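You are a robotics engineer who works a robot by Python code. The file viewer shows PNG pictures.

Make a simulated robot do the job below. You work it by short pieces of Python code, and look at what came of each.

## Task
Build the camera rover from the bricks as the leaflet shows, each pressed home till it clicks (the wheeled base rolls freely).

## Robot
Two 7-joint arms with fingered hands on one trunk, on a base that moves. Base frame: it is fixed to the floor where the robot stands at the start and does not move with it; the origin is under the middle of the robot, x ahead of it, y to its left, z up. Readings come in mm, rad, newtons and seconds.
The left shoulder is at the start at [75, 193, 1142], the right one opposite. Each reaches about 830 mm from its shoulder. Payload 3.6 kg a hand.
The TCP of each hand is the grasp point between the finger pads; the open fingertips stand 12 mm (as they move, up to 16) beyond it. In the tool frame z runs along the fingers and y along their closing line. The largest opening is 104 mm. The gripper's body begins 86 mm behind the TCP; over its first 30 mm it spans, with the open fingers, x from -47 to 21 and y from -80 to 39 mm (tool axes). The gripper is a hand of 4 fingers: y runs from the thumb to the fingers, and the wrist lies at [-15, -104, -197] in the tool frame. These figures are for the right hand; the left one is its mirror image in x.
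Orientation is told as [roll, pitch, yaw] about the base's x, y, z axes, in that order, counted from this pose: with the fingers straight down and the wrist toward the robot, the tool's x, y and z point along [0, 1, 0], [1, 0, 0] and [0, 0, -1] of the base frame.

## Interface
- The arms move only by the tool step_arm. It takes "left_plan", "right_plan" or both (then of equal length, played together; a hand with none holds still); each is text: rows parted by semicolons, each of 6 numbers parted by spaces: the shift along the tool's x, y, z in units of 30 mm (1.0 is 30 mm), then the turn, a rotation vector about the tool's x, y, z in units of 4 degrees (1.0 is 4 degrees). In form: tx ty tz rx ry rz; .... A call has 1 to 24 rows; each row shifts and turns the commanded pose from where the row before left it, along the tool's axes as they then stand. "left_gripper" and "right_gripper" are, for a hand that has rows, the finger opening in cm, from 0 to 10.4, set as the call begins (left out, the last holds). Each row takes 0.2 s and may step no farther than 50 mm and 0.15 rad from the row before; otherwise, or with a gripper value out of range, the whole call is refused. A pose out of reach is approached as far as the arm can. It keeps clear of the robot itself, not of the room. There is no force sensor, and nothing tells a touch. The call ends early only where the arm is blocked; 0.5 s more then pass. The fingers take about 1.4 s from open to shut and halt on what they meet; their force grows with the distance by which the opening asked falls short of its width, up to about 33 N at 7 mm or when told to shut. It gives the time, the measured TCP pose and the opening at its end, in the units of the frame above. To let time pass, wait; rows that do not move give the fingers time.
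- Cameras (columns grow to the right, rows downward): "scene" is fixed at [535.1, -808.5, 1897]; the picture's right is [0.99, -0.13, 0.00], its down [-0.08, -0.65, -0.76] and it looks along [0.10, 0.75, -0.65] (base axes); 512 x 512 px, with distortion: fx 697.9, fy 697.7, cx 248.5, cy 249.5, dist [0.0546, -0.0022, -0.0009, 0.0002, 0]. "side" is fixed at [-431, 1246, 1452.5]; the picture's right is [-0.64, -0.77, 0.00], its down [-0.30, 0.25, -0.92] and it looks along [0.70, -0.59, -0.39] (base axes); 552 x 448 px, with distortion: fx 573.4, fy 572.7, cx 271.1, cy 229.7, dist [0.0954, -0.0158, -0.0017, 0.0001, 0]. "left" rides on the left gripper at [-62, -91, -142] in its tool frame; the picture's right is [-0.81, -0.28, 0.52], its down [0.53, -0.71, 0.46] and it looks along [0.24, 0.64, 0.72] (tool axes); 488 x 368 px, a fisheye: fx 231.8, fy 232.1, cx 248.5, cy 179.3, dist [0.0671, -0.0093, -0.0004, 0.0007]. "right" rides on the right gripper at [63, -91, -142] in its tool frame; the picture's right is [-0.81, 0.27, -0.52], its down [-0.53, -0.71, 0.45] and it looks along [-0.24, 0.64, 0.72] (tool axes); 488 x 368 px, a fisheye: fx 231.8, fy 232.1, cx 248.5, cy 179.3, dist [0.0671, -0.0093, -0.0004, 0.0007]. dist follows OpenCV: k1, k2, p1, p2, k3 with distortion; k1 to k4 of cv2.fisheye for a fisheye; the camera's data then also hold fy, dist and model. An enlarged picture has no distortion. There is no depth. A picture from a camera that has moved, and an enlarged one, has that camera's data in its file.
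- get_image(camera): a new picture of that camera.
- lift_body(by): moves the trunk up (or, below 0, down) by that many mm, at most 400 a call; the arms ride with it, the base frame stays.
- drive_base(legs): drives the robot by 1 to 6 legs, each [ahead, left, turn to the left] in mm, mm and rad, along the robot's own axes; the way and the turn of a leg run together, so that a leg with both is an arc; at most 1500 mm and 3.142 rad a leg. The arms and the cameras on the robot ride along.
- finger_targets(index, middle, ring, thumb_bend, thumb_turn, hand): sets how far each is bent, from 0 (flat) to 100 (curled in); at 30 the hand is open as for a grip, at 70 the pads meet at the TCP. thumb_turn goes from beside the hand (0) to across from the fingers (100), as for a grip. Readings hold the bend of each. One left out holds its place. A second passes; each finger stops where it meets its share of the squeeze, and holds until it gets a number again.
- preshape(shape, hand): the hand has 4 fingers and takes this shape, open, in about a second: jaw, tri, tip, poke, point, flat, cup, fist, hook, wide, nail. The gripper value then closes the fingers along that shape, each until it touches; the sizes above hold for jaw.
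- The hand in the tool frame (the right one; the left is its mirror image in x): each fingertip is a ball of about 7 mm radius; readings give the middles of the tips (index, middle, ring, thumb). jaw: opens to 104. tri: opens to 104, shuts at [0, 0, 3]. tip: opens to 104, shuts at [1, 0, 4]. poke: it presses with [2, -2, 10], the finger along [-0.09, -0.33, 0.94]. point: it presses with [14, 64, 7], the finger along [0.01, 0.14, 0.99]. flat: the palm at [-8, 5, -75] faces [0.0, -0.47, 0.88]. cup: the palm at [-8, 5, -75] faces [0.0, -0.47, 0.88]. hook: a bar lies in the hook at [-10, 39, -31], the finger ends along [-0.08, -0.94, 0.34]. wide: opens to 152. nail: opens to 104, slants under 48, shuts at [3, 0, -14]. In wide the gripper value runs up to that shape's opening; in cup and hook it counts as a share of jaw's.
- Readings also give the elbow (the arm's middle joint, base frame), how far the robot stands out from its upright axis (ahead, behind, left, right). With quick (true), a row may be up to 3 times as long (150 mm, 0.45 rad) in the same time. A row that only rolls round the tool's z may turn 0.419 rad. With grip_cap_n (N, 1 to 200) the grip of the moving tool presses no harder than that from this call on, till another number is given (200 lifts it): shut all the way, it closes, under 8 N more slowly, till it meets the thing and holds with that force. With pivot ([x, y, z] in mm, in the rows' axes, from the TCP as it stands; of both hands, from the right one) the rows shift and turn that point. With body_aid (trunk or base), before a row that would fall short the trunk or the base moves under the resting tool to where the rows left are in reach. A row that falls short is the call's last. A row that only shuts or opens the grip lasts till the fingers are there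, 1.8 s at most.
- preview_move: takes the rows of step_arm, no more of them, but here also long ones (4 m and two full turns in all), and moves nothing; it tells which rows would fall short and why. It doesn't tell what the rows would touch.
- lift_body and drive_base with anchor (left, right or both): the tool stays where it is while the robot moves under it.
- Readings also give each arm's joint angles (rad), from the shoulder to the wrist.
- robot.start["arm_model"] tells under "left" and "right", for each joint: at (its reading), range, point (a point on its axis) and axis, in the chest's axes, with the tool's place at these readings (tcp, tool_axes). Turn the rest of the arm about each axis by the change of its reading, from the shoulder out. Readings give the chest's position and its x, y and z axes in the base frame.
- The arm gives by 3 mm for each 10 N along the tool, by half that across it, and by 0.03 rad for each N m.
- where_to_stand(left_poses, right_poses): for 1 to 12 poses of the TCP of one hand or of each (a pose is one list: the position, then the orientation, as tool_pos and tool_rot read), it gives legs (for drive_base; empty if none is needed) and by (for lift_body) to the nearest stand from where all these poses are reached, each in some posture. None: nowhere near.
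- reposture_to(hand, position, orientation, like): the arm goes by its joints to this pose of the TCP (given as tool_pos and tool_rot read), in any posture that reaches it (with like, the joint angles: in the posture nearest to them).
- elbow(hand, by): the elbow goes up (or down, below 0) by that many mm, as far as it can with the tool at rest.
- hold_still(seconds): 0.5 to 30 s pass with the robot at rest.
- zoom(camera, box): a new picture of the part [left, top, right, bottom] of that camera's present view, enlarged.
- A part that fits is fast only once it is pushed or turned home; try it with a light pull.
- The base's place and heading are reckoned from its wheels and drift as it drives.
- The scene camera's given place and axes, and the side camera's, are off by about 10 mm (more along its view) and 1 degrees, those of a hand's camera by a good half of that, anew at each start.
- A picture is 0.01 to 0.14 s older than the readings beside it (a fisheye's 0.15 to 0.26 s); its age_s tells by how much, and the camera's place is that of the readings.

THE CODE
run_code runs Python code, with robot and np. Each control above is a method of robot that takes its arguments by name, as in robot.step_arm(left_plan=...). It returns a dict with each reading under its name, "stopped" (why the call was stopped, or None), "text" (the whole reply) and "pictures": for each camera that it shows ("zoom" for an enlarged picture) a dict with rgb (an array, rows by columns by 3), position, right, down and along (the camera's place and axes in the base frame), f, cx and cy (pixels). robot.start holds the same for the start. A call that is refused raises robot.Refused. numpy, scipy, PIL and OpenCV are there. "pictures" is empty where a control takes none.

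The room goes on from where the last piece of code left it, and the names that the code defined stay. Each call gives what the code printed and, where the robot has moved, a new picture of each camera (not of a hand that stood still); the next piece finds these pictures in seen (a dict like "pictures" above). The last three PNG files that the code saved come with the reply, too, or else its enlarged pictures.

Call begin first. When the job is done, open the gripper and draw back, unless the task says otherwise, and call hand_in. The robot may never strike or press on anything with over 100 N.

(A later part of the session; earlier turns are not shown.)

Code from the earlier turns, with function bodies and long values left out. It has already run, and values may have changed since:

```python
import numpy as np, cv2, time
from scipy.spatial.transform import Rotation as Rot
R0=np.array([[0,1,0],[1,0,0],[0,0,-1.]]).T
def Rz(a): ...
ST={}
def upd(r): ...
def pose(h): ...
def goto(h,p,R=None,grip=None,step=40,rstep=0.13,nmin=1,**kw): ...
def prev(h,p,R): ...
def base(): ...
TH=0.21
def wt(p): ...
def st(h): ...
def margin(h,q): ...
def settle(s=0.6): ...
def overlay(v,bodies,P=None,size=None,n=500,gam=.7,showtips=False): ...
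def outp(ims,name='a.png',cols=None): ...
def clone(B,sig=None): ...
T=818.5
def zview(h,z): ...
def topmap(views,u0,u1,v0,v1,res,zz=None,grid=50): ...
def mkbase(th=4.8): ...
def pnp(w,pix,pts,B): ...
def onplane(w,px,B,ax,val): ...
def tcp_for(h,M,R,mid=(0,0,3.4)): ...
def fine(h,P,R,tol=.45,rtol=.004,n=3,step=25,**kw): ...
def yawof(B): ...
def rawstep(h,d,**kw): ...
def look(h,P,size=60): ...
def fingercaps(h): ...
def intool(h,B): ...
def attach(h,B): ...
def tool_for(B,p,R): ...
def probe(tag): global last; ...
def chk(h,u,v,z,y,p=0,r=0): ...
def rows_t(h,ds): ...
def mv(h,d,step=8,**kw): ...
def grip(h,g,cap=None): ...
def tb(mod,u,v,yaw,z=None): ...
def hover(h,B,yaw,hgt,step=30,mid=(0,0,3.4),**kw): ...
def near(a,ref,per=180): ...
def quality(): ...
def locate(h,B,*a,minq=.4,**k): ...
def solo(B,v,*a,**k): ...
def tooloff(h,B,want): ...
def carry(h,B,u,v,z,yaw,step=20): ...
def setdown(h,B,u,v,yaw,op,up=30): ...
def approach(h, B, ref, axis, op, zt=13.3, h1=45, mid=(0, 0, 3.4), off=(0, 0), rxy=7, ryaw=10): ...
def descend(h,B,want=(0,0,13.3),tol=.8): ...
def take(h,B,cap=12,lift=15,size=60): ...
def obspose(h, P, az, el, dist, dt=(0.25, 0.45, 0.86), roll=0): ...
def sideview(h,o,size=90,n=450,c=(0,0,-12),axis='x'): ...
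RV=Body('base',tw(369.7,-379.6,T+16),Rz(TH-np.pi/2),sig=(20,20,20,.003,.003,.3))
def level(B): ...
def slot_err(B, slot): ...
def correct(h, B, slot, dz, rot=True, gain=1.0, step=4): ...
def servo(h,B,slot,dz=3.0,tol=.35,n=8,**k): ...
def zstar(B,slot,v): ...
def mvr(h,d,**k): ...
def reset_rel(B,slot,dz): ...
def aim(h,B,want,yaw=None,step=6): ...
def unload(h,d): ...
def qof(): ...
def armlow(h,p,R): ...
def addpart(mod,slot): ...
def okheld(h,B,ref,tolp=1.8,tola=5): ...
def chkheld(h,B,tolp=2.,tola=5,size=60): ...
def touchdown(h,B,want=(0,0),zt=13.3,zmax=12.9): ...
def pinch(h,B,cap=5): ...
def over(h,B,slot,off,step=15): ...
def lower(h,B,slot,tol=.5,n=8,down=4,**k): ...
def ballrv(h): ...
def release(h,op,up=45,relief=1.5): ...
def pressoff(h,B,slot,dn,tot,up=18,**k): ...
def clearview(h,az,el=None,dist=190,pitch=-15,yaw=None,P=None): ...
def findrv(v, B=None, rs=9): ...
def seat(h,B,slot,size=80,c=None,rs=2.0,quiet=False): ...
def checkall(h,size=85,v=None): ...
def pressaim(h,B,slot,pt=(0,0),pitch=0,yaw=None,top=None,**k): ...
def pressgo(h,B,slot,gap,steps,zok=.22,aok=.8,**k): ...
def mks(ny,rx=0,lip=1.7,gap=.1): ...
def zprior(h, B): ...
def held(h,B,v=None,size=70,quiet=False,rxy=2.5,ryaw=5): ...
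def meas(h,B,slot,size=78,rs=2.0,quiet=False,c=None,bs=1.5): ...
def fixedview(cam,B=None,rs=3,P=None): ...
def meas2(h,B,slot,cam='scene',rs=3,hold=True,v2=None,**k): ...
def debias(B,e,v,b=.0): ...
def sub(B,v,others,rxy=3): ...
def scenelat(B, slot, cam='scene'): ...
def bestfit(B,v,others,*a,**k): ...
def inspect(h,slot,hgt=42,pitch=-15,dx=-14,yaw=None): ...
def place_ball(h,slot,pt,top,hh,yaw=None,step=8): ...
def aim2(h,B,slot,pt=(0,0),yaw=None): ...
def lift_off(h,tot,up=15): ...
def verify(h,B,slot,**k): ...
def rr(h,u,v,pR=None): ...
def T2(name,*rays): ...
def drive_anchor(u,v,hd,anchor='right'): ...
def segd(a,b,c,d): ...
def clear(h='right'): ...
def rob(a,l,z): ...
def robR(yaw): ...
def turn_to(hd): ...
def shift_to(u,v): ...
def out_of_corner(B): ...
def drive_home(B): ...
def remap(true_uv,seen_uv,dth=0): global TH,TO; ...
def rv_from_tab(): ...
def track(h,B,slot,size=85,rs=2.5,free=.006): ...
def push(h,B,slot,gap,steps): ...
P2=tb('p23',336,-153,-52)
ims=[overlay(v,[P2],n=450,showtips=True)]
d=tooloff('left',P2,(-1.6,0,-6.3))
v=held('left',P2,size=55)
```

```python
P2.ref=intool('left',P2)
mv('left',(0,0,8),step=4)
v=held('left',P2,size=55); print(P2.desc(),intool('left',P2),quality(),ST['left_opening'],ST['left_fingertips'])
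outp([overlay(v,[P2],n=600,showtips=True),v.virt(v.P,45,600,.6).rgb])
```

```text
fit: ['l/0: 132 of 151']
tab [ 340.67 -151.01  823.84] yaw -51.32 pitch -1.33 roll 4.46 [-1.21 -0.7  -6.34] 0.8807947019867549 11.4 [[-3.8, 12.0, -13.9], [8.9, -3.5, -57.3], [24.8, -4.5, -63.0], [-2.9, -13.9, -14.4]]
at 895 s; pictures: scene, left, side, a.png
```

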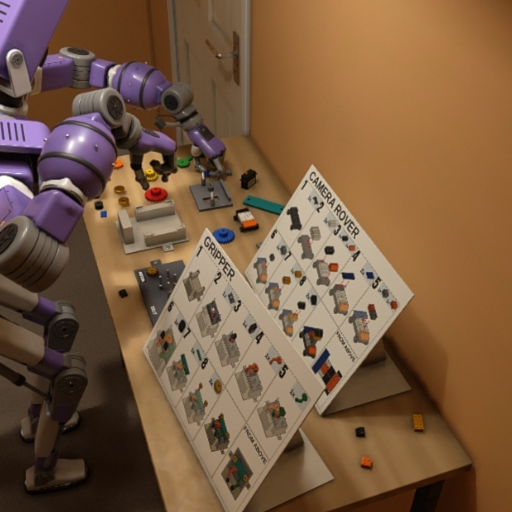

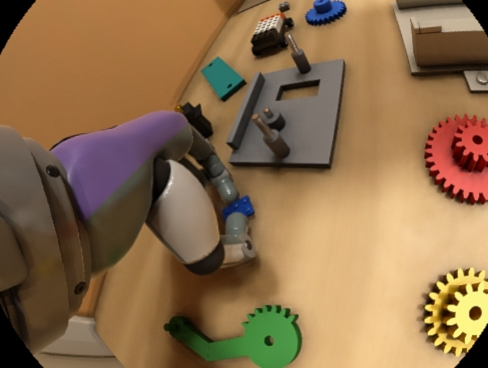

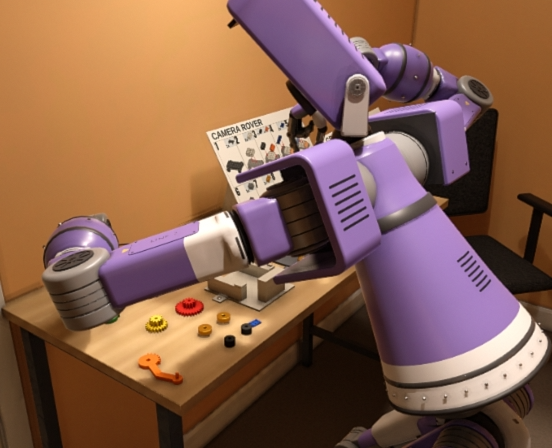

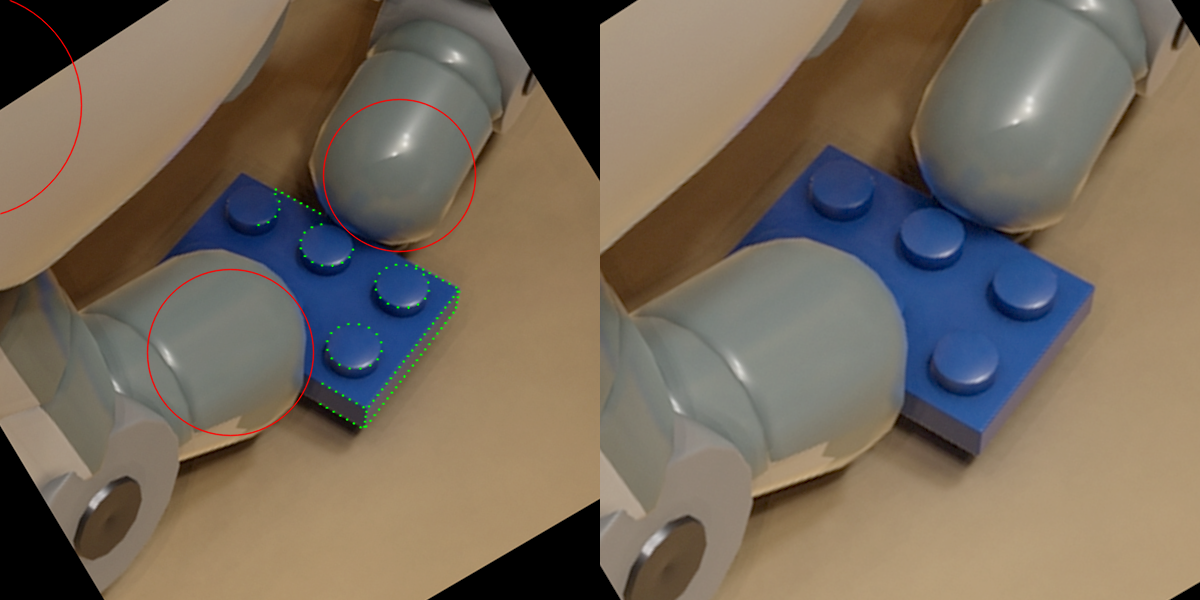

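```python
P2.ref=intool('left',P2)
mv('left',(0,0,8),step=4); settle(1.5)
v=held('left',P2,size=55); print(P2.desc(),intool('left',P2),quality(),ST['left_opening'],ST['left_fingertips'])
outp([overlay(v,[P2],n=600,showtips=True),v.virt(v.P,45,600,.6).rgb])
```

```text
fit: ['l/0: 129 of 151']
tab [ 339.98 -150.07  832.59] yaw -51.23 pitch -1.31 roll 4.80 [-1.18 -0.66 -6.3 ] 0.8609271523178808 11.4 [[-3.8, 12.0, -13.9], [8.9, -3.5, -57.3], [24.8, -4.5, -63.0], [-2.9, -13.9, -14.4]]
at 897 s; pictures: scene, left, side, a.png
```

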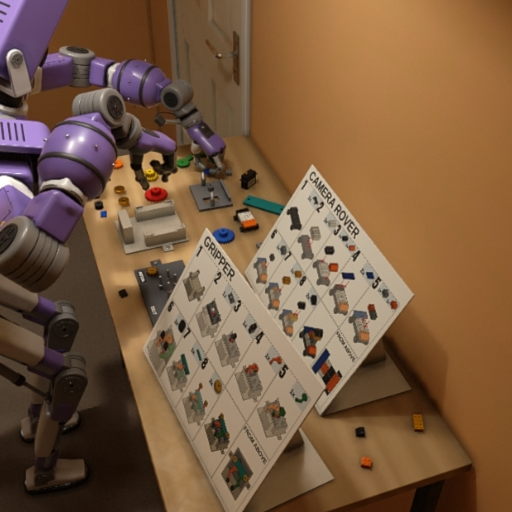

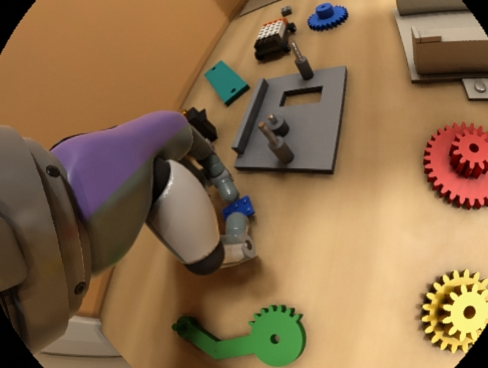

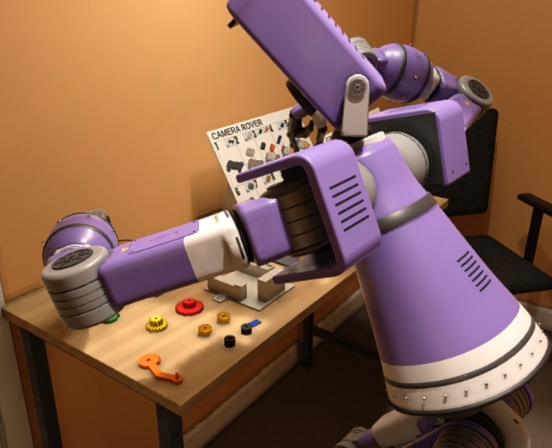

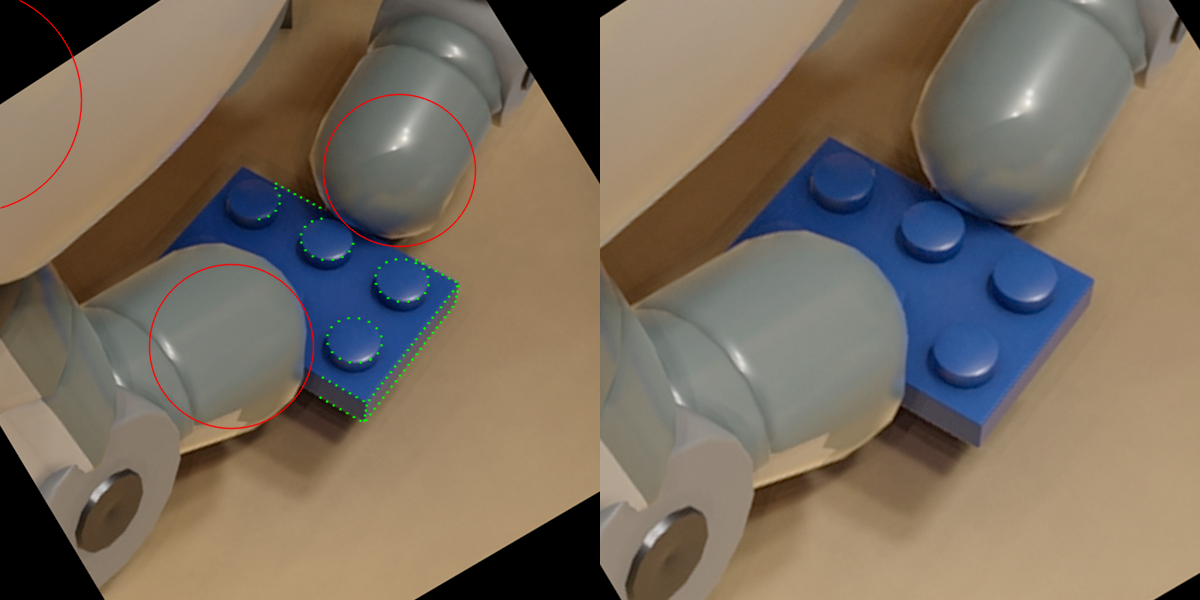

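```python
P2.ref=intool('left',P2)
carry('left',P2,345,-152,T+70,-55,step=12)
carry('left',P2,380,-300,T+70,-80,step=18)
chkheld('left',P2,tola=8)
SL=(-24,12,9.6)
over('left',P2,SL,(0,0,16))
v=look('left',RV.p+RV.R@np.array([-8,0,8]),110); q=bestfit(RV,v,[P2],rxy=5,ryaw=4); print(q,wt(RV.p),yawof(RV))
outp([overlay(v,[RV,P2],n=700,gam=.55)]); st('left')
```

```text
held tab [ 378.48 -298.06  886.42] yaw -78.97 pitch 4.85 roll 5.73 [-0.93 -0.65 -6.01] 10.8 q 0.84
0.7613019891500904 [ 371.1  -385.83  835.07] -88.57093968454886
left tab [ 384.46 -364.06  854.7 ] ypr [-89.36  -3.32 -10.03] open 10.8 elb [ 157.79 -166.25 1085.3 ] q [1.873, -0.093, -1.23, 0.288, 1.888, -1.372, -1.248]
at 904 s; pictures: scene, left, side, a.png
```

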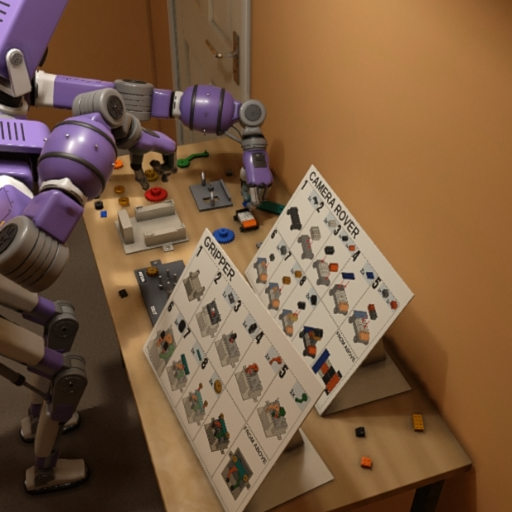

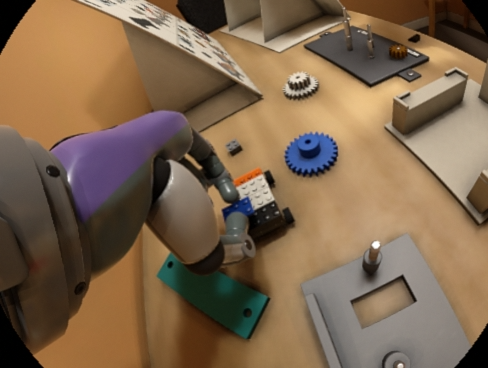

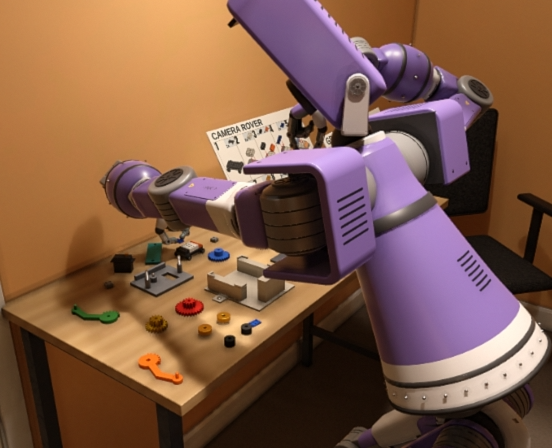

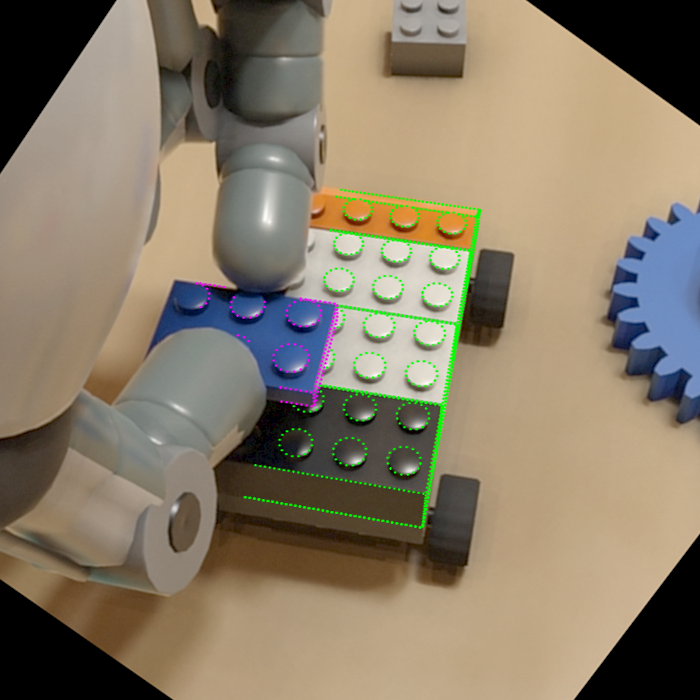

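```python
CP=lambda: RV.p+RV.R@np.array([-12,2,11])
e=meas('left',P2,SL,size=75,c=CP()); print(P2.desc(), np.degrees(Rot.from_matrix(pose('left')[1].T@P2.R@R0).as_rotvec()))
settle(2)
e=meas('left',P2,SL,size=75,c=CP()); print(P2.desc(),ST['left_fingertips'])
outp([overlay(LV,[RV,P2],n=700,gam=.55,showtips=True),LV.virt(P2.p,40,700,.5).rgb])
```

```text
err [ 1.55  0.44 14.98] rpy [ 0.3  0.  -0.2] z* [ 0.03 -0.08 16.94] q 0.74 0.84 RV [ 370.9 -385.2  835.6] -88.5 intool [-0.9 -0.9 -6.1] 10.8
tab [ 382.75 -362.48  860.14] yaw -88.68 pitch 0.03 roll 0.29 [ 3.29 10.34 -0.96]
err [ 0.26  0.77 15.57] rpy [ 1.2 -4.6 -3.2] z* [-0.21  0.6  16.18] q 0.73 0.79 RV [ 370.8 -385.2  835.6] -88.6 intool [-0.8 -2.1 -6.8] 11.1
tab [ 383.02 -361.14  860.73] yaw -91.86 pitch -4.61 roll 1.24 [[-2.6, 11.8, -13.4], [8.9, -3.5, -57.3], [24.8, -4.5, -63.0], [-1.6, -14.4, -14.5]]
at 906 s; pictures: scene, side, a.png
```

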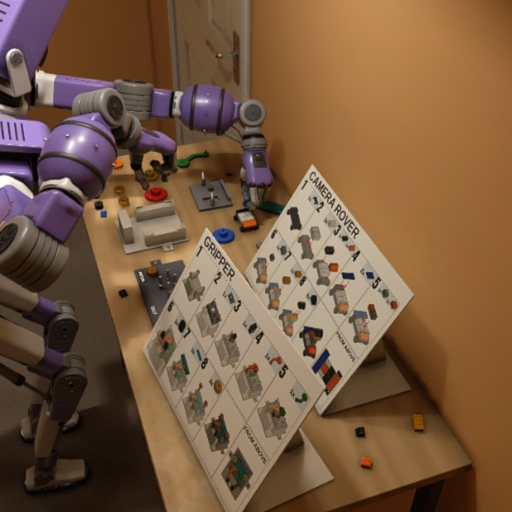

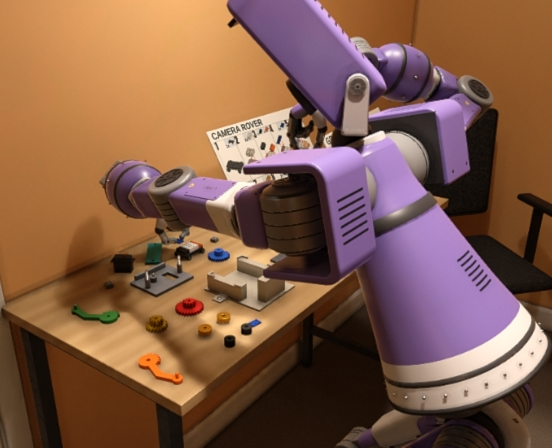

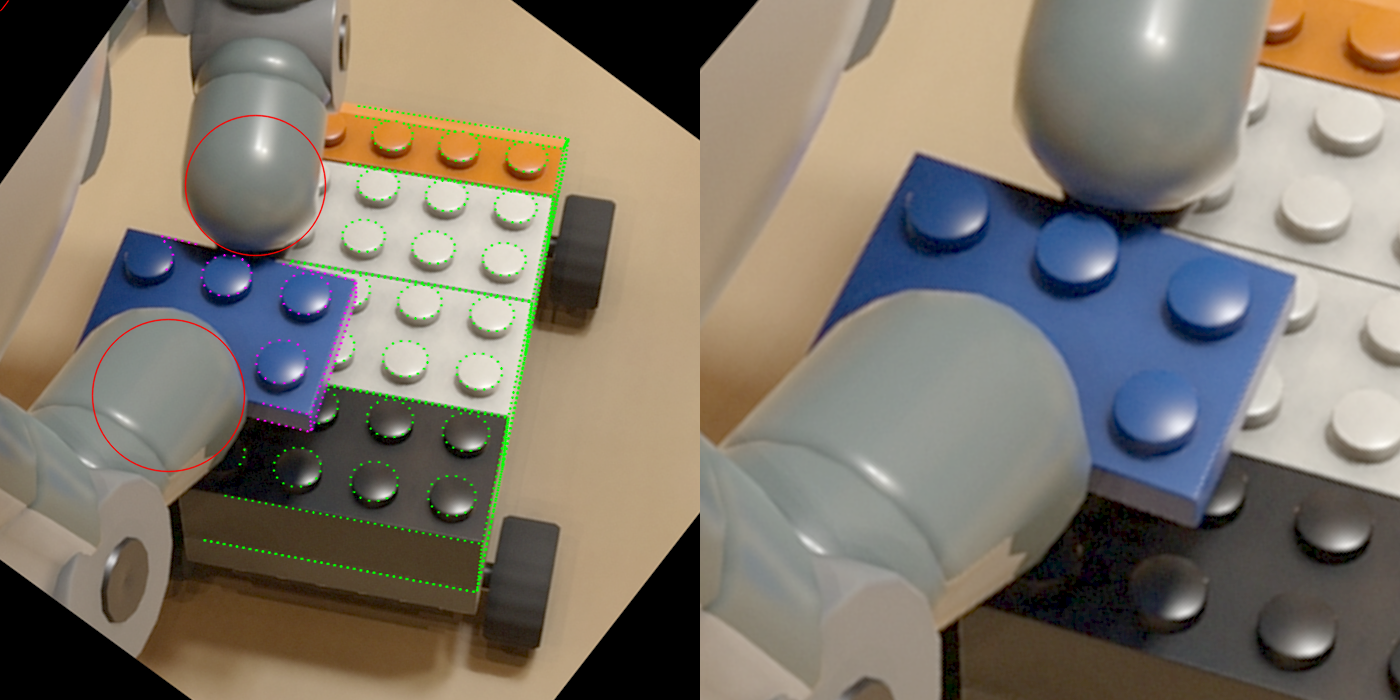

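```python
correct('left',P2,SL,4.5,rot=True,step=5)
e=meas('left',P2,SL,size=75,c=CP()); print(ST['left_fingertips']); st('left')
outp([overlay(LV,[RV,P2],n=700,gam=.55,showtips=True),LV.virt(P2.p,40,700,.5).rgb])
```

```text
err [ 0.61 -0.73  4.6 ] rpy [-0.7 -1.   3.2] z* [ 0.35 -0.84  5.01] q 0.75 0.82 RV [ 371.7 -386.7  836.1] -88.6 intool [-1.2 -1.6 -6.6] 11.1
[[-2.6, 11.8, -13.4], [8.9, -3.5, -57.3], [24.8, -4.5, -63.0], [-3.4, -14.4, -14.7]]
left tab [ 384.31 -364.85  844.3 ] ypr [-86.21   1.32 -11.06] open 11.1 elb [ 152.62 -178.02 1085.8 ] q [1.88, -0.129, -1.299, 0.246, 1.881, -1.351, -1.176]
at 908 s; pictures: scene, left, side, a.png
```

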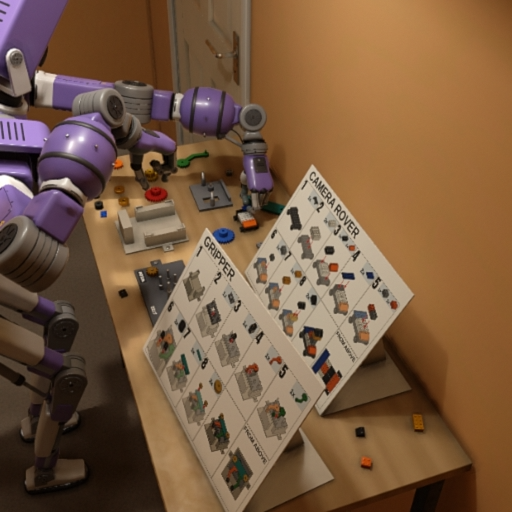

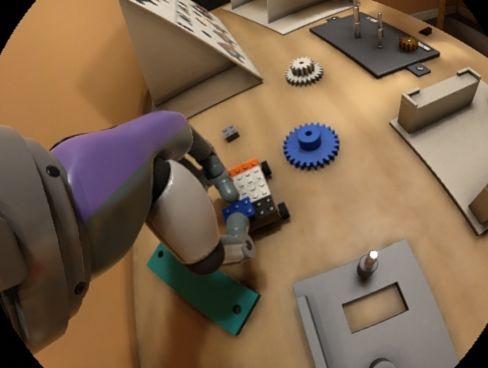

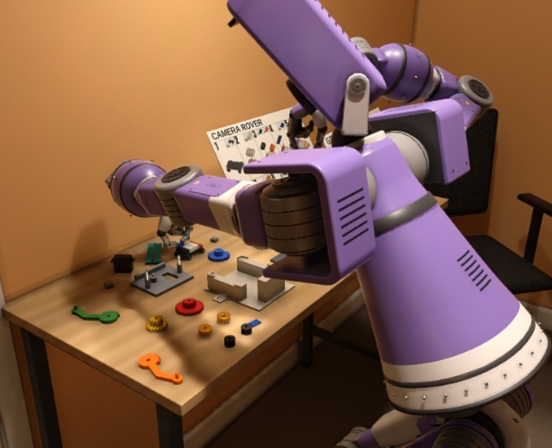

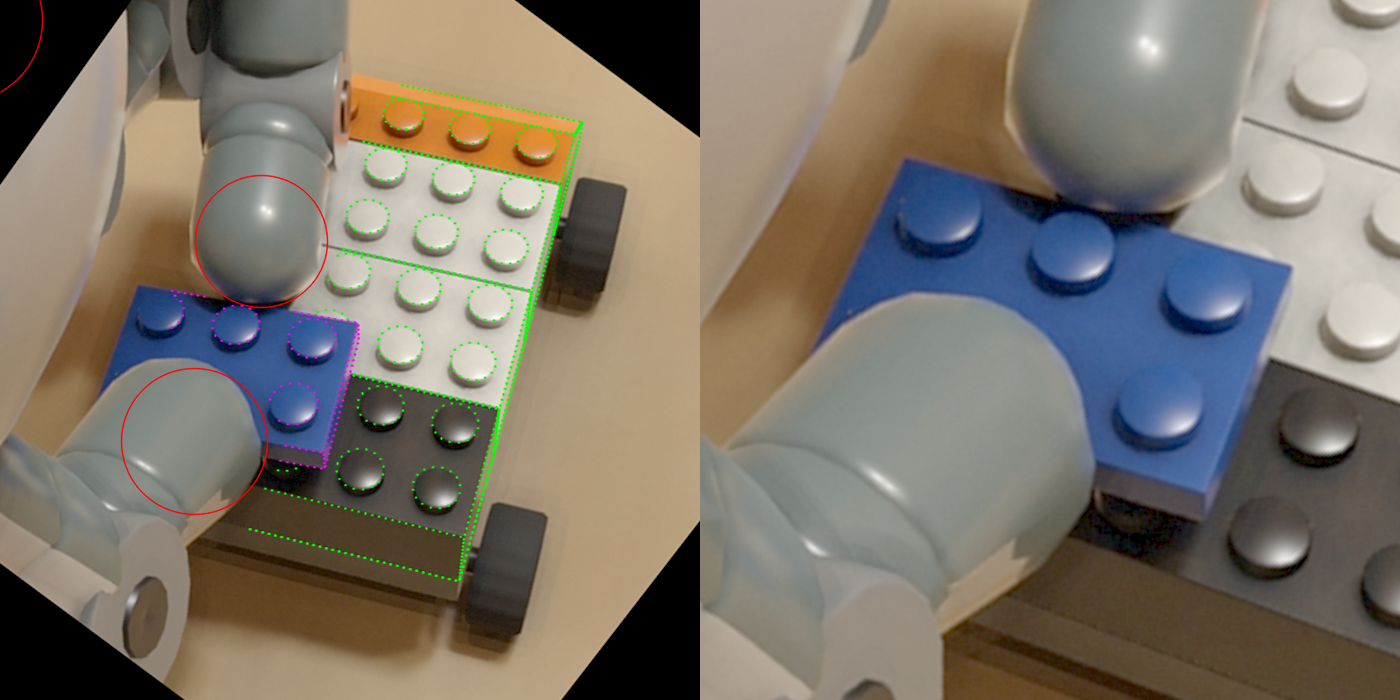

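```python
def align(h,B,slot,dz=2.8,tol=.5,ytol=1.5,ttol=2.5,n=6,**k):
    e=slot_err(B,slot)
    for i in range(n):
        if abs(e[:2]).max()<tol and abs(e[5])<ytol and abs(e[3:5]).max()<ttol and abs(e[2]-dz)<.9: return True
        if abs(e[5])>ytol*.8 or abs(e[3:5]).max()>ttol*.8: correct(h,B,slot,dz)
        else: mvr(h,np.r_[-e[:2]*(1 if abs(e[:2]).max()>1.2 else .85),dz-e[2] if abs(dz-e[2])>.5 else 0])
        e=meas(h,B,slot,**k)
    return abs(e[:2]).max()<tol and abs(e[5])<ytol and abs(e[3:5]).max()<ttol and abs(e[2]-dz)<.9
ok=align('left',P2,SL,size=75,c=CP()); print(ok)
if ok:
    e=slot_err(P2,SL); mvr('left',np.r_[-.6*e[:2],-1.4]); e=meas('left',P2,SL,size=75,c=CP())
outp([overlay(LV,[RV,P2],n=700,gam=.55,showtips=True),LV.virt(P2.p,40,700,.5).rgb])
```

```text
err [ 0.72 -2.12  4.87] rpy [-0.6 -0.7  2.1] z* [ 0.85 -2.07  4.67] q 0.75 0.79 RV [ 371.5 -385.3  835.6] -88.2 intool [-1.1 -1.4 -6.4] 10.9
err [ 0.67 -3.15  2.95] rpy [-0.3  0.7  0.9] z* [ 1.19 -2.94  2.12] q 0.76 0.86 RV [ 371.5 -386.4  835.8] -88.4 intool [-0.8 -1.1 -6. ] 10.8
err [-0.28 -2.97  3.25] rpy [-0.3  0.9  1. ] z* [ 0.99 -2.45  1.24] q 0.76 0.83 RV [ 370.9 -385.3  835.7] -88.3 intool [-0.8 -1.1 -6.1] 10.8
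err [-0.4  -2.94  3.24] rpy [-0.2  0.9  1. ] z* [ 0.97 -2.39  1.08] q 0.77 0.80 RV [ 370.9 -385.5  835.6] -88.4 intool [-0.8 -1.1 -6.1] 10.8
err [-0.35 -2.91  3.34] rpy [-0.2  1.   0.8] z* [ 0.96 -2.39  1.27] q 0.74 0.81 RV [ 370.9 -385.4  835.6] -88.2 intool [-0.8 -1.1 -6.1] 10.8
err [-0.33 -3.    3.22] rpy [-0.1  1.   1.1] z* [ 1.   -2.46  1.12] q 0.73 0.82 RV [ 370.9 -385.4  835.7] -88.4 intool [-0.8 -1.1 -6.1] 10.8
False
at 914 s; pictures: scene, side, a.png
```

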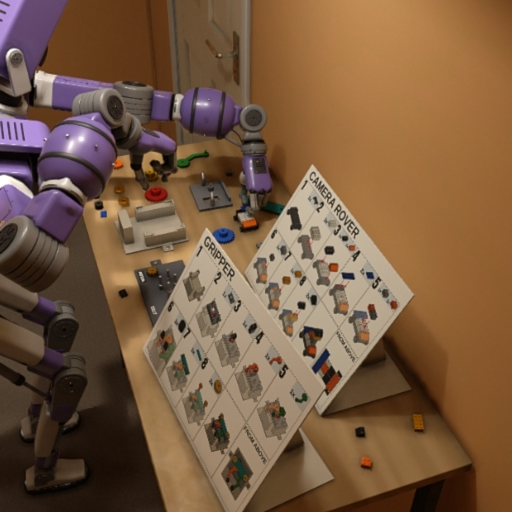

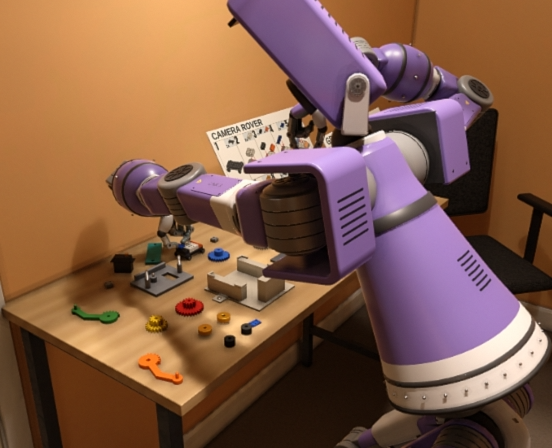

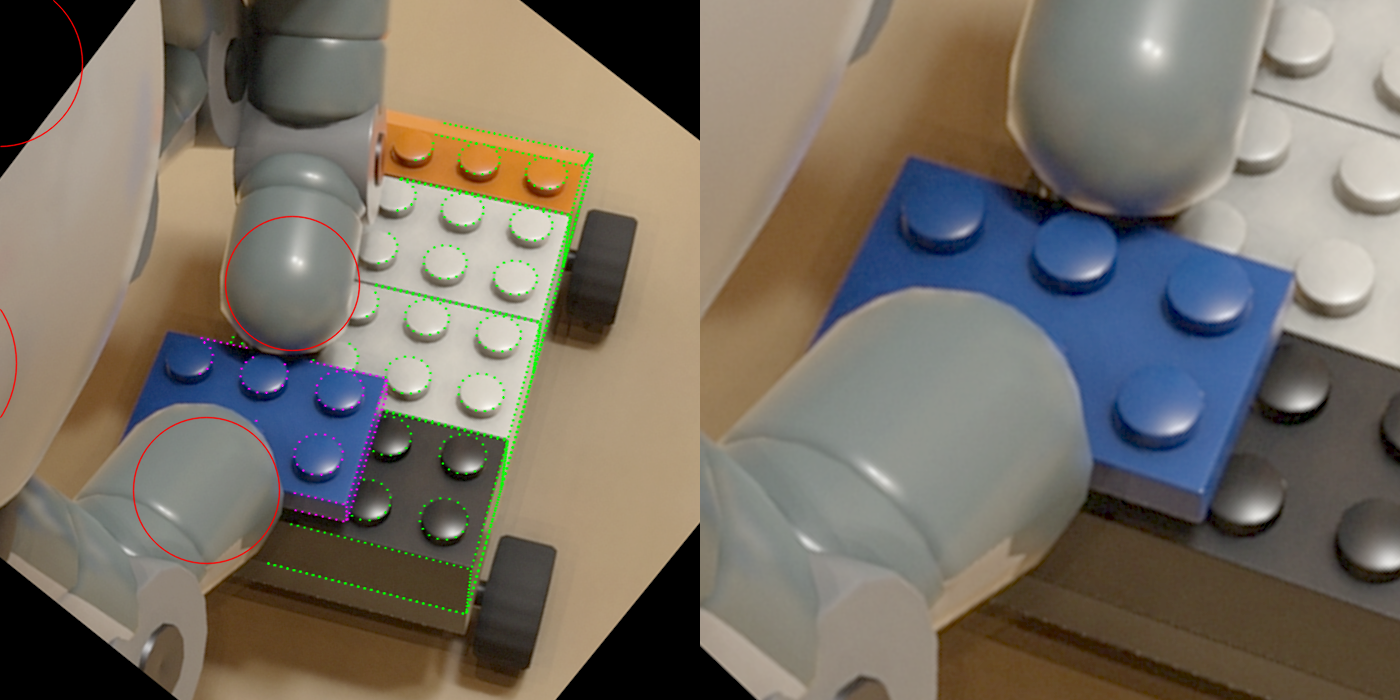

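```python
st('left'); base(); print(margin('left',np.array(ST['left_joint angles'])))
p,R=pose('left'); print(prev('left',p+Rz(TH)@np.array([3,0,0.]),R))
print(prev('left',p+np.array([0,0,6.]),R))
```

```text
left tab [ 380.85 -362.09  843.  ] ypr [-87.58   1.83 -10.94] open 10.8 elb [ 153.14 -189.19 1089.3 ] q [1.883, -0.154, -1.276, 0.201, 1.855, -1.374, -1.218]
base [75.7, 523.5, 0.169] chest [135.7, 534.0, 1152.7] travel [-376.0, 160.0] out [696.0, 265.0, 260.0, 569.0]
[1.08 0.25 1.29 0.17 1.01 0.63 1.78]
every row is in reach
left fingertips at the last pose, as now bent (base frame): [[687.0, 561.0, 856.0], [704.0, 579.0, 897.0], [720.0, 584.0, 901.0], [683.0, 587.0, 858.0]]
every row is in reach
left fingertips at the last pose, as now bent (base frame): [[684.0, 561.0, 862.0], [701.0, 578.0, 903.0], [717.0, 584.0, 907.0], [680.0, 586.0, 864.0]]
at 914 s; pictures: scene, side
```

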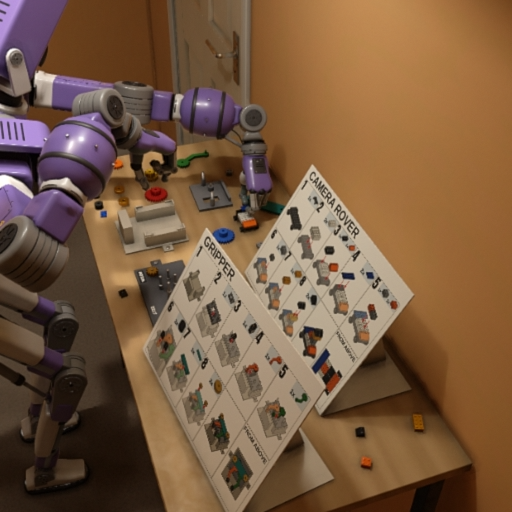

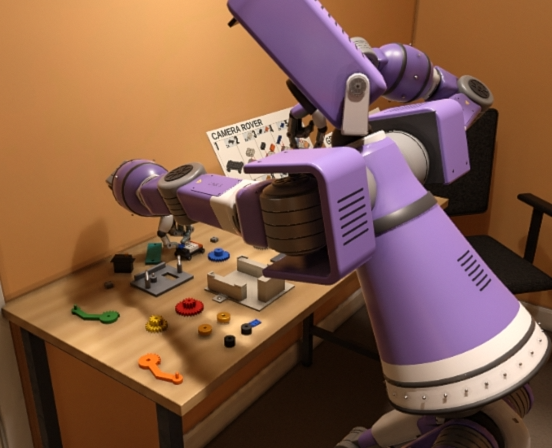

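```python
p,R=pose('left'); goto('left',p+[0,0,7],R,step=4); settle(.5); st('left')
upd(robot.drive_base(legs=[[30,0,0]],anchor='left')); settle(.5); base(); st('left'); st('right')
e=meas('left',P2,SL,size=85,c=CP(),rs=5)
outp([overlay(LV,[RV,P2],n=700,gam=.55,showtips=True),LV.virt(P2.p,40,700,.5).rgb])
```

```text
left tab [ 379.35 -362.53  850.  ] ypr [-87.58   1.83 -11.  ] open 10.8 elb [ 158.58 -166.39 1083.6 ] q [1.887, -0.08, -1.335, 0.356, 1.902, -1.351, -1.134]
base [105.1, 529.4, 0.166] chest [163.6, 539.9, 1152.2] travel [-375.0, 161.0] out [673.0, 266.0, 278.0, 568.0]
left tab [ 382.25 -361.63  850.4 ] ypr [-87.7    1.83 -10.94] open 10.8 elb [ 191.27  -98.42 1065.4 ] q [1.833, 0.131, -1.356, 0.831, 1.852, -1.258, -0.887]
right tab [ 160.27 -538.11 1099.3 ] ypr [20.02  0.06  0.  ] open 25.6 elb [ -90.77 -803.53 1187.8 ] q [0.262, 1.663, 0.935, 2.45, 1.777, -1.388, 0.651]
err [-1.01 -3.41  9.97] rpy [-0.2  0.9  1.3] z* [ 1.04 -2.58  6.71] q 0.76 0.78 RV [ 372.7 -385.2  836.6] -88.6 intool [-0.9 -1.4 -6.4] 10.8
at 918 s; pictures: scene, right, left, side, a.png
```

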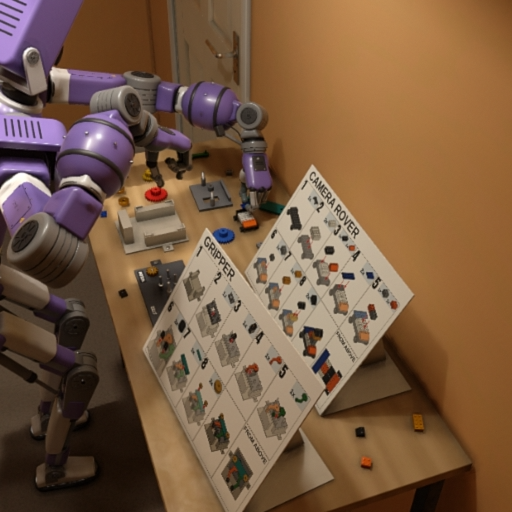

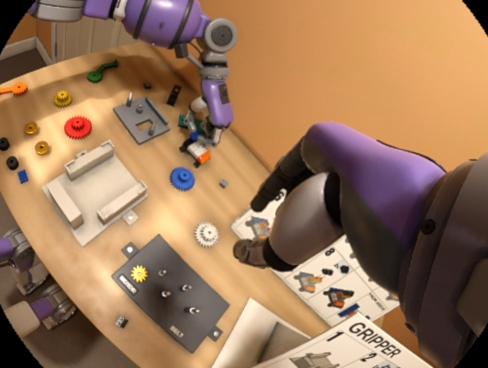

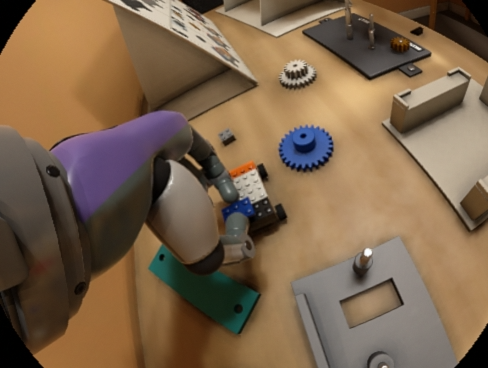

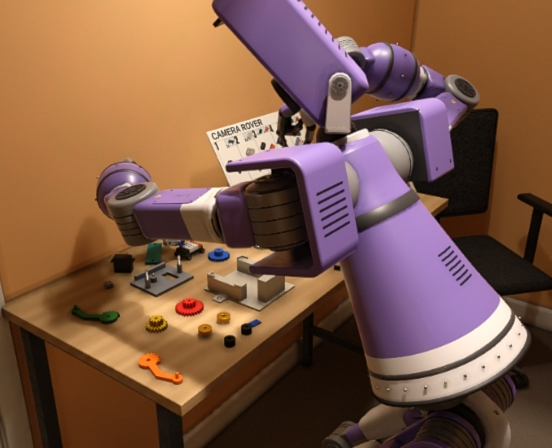

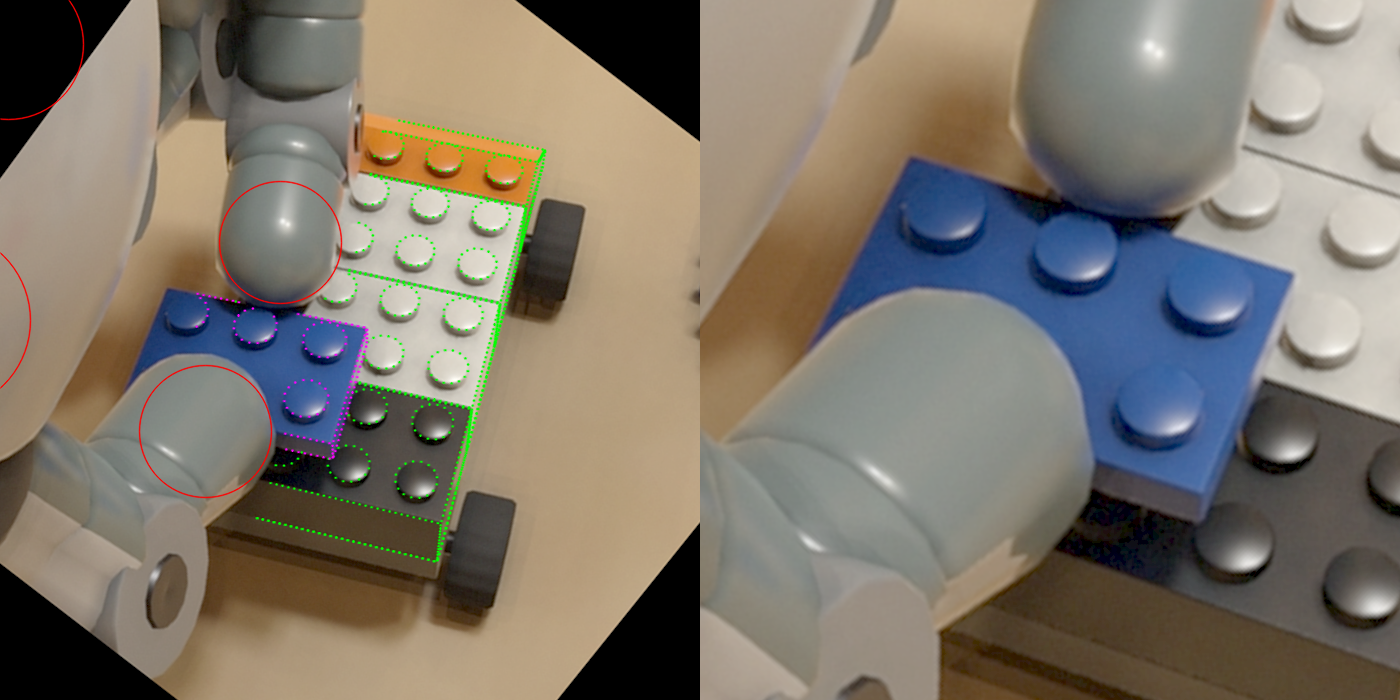

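```python
correct('left',P2,SL,4.5); e=meas('left',P2,SL,size=75,c=CP())
ok=align('left',P2,SL,size=75,c=CP()); print(ok)
if ok:
    e=slot_err(P2,SL); mvr('left',np.r_[-.6*e[:2],-1.3]); e=meas('left',P2,SL,size=75,c=CP())
outp([overlay(LV,[RV,P2],n=700,gam=.55,showtips=True),LV.virt(P2.p,40,700,.5).rgb])
```

```text
err [-0.45  0.53  4.4 ] rpy [-0.1  0.4 -0.3] z* [-0.23  0.62  4.06] q 0.73 0.79 RV [ 371.  -385.8  836.2] -88.6 intool [-0.9 -1.4 -6.4] 10.8
err [0.57 0.32 3.4 ] rpy [-0.   0.4 -0.8] z* [-0.03  0.09  4.31] q 0.72 0.80 RV [ 371.6 -385.9  836.9] -88.2 intool [-0.8 -1.3 -6.3] 10.8
err [0.67 0.13 2.07] rpy [-0.   0.3 -0.3] z* [ 0.04 -0.1   3.04] q 0.73 0.76 RV [ 371.4 -385.1  835.7] -88.7 intool [-0.8 -1.2 -6.1] 10.8
err [-1.34 -0.33  3.42] rpy [-0.1  0.3 -0.4] z* [-0.06  0.16  1.45] q 0.71 0.84 RV [ 371.2 -385.4  835.3] -88.6 intool [-0.8 -1.3 -6.3] 10.8
err [-0.57 -0.66  2.33] rpy [-0.   0.4 -0.4] z* [ 0.15 -0.39  1.23] q 0.73 0.79 RV [ 371.9 -386.2  837.4] -88.6 intool [-0.8 -1.2 -6.2] 10.8
err [0.92 0.02 2.04] rpy [ 0.1  0.3 -0.3] z* [ 0.11 -0.28  3.29] q 0.74 0.79 RV [ 371.4 -385.9  835.7] -88.6 intool [-0.7 -1.1 -6. ] 10.8
err [ 0.76 -0.06  2.38] rpy [ 0.   0.4 -0.5] z* [ 0.11 -0.31  3.36] q 0.72 0.77 RV [ 371.5 -385.9  835.5] -88.5 intool [-0.8 -1.2 -6.2] 10.8
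False
at 924 s; pictures: scene, left, side, a.png
```

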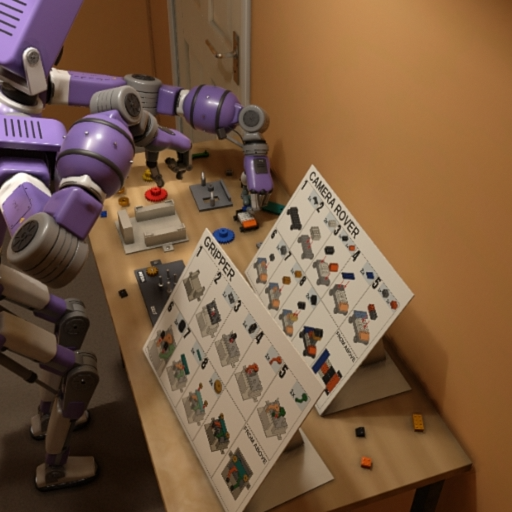

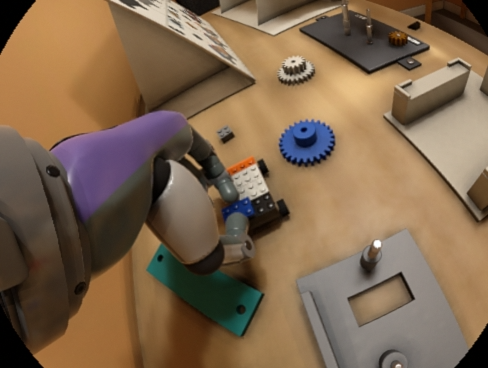

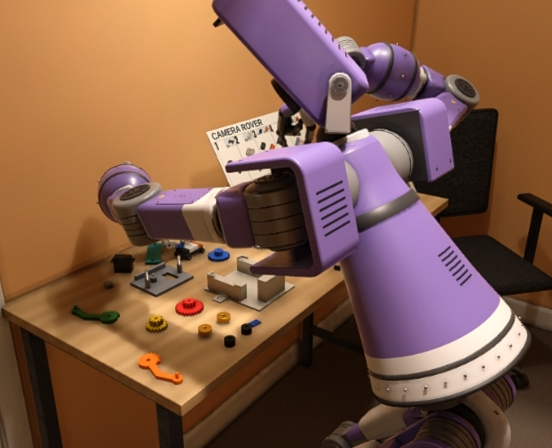

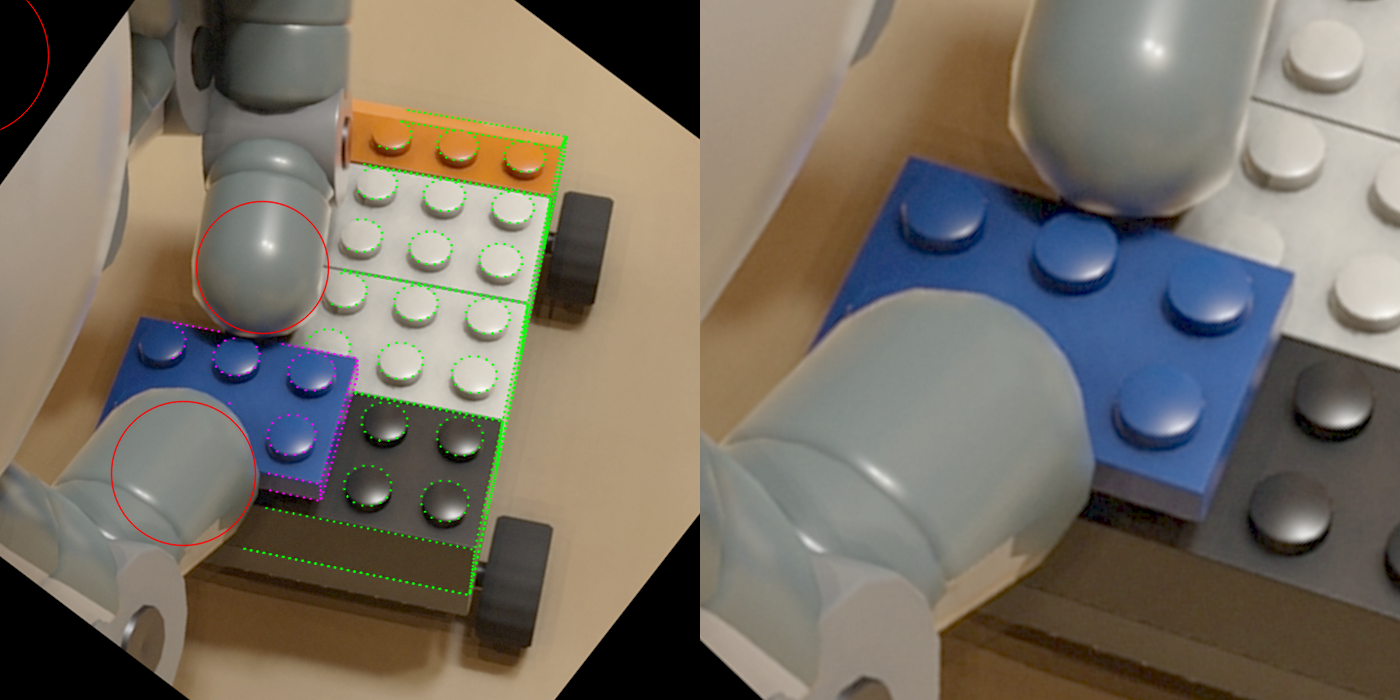

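```python
mvr('left',(-.45,0,-.6)); e=meas('left',P2,SL,size=75,c=CP()); print(ST['left_fingertips'])
outp([overlay(LV,[RV,P2],n=700,gam=.55,showtips=True),LV.virt(P2.p,40,700,.5).rgb])
```

```text
err [-0.21  0.3   2.29] rpy [ 0.   0.5 -0.4] z* [-0.12  0.33  2.16] q 0.73 0.85 RV [ 370.9 -384.9  834.9] -88.5 intool [-0.8 -1.4 -6.4] 10.8
[[-2.6, 12.4, -14.1], [8.9, -3.5, -57.3], [24.8, -4.5, -63.0], [-2.0, -14.1, -14.2]]
at 925 s; pictures: scene, side, a.png
```

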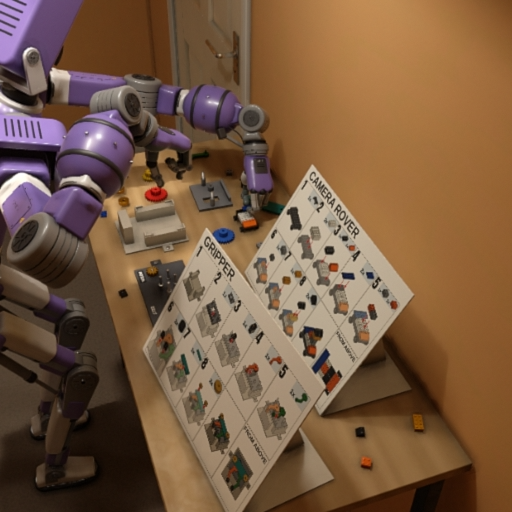

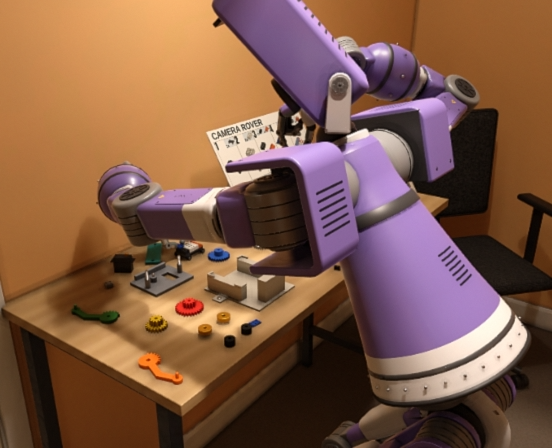

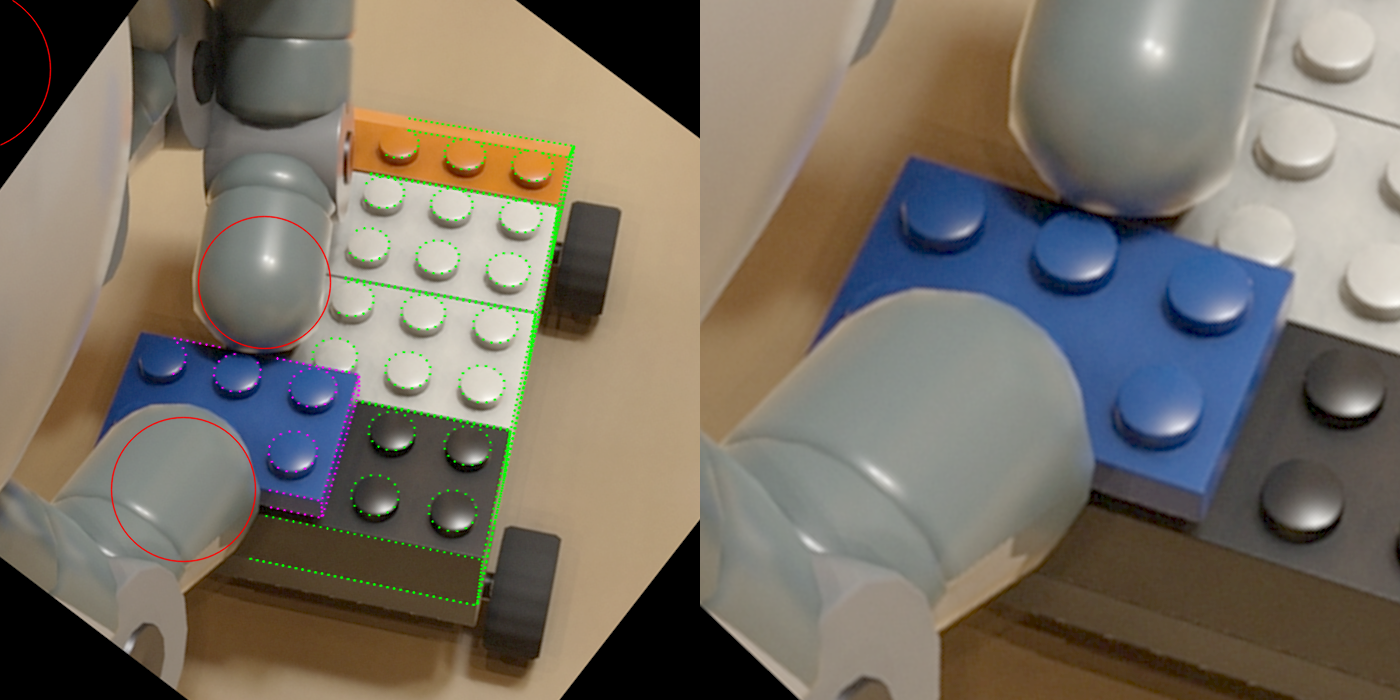

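```python
mvr('left',(0,-.15,-1.0)); e=meas('left',P2,SL,size=75,c=CP()); print(ST['left_fingertips'])
outp([overlay(LV,[RV,P2],n=700,gam=.55,showtips=True),LV.virt(P2.p,40,700,.5).rgb])
```

```text
err [-0.09  0.49  2.24] rpy [ 0.1  0.4 -0.6] z* [-0.17  0.46  2.36] q 0.72 0.80 RV [ 370.9 -385.   834.9] -88.2 intool [-0.8 -1.3 -6.3] 10.8
[[-2.6, 12.4, -14.1], [8.9, -3.5, -57.3], [24.8, -4.5, -63.0], [-2.0, -14.1, -14.2]]
at 926 s; pictures: scene, side, a.png
```

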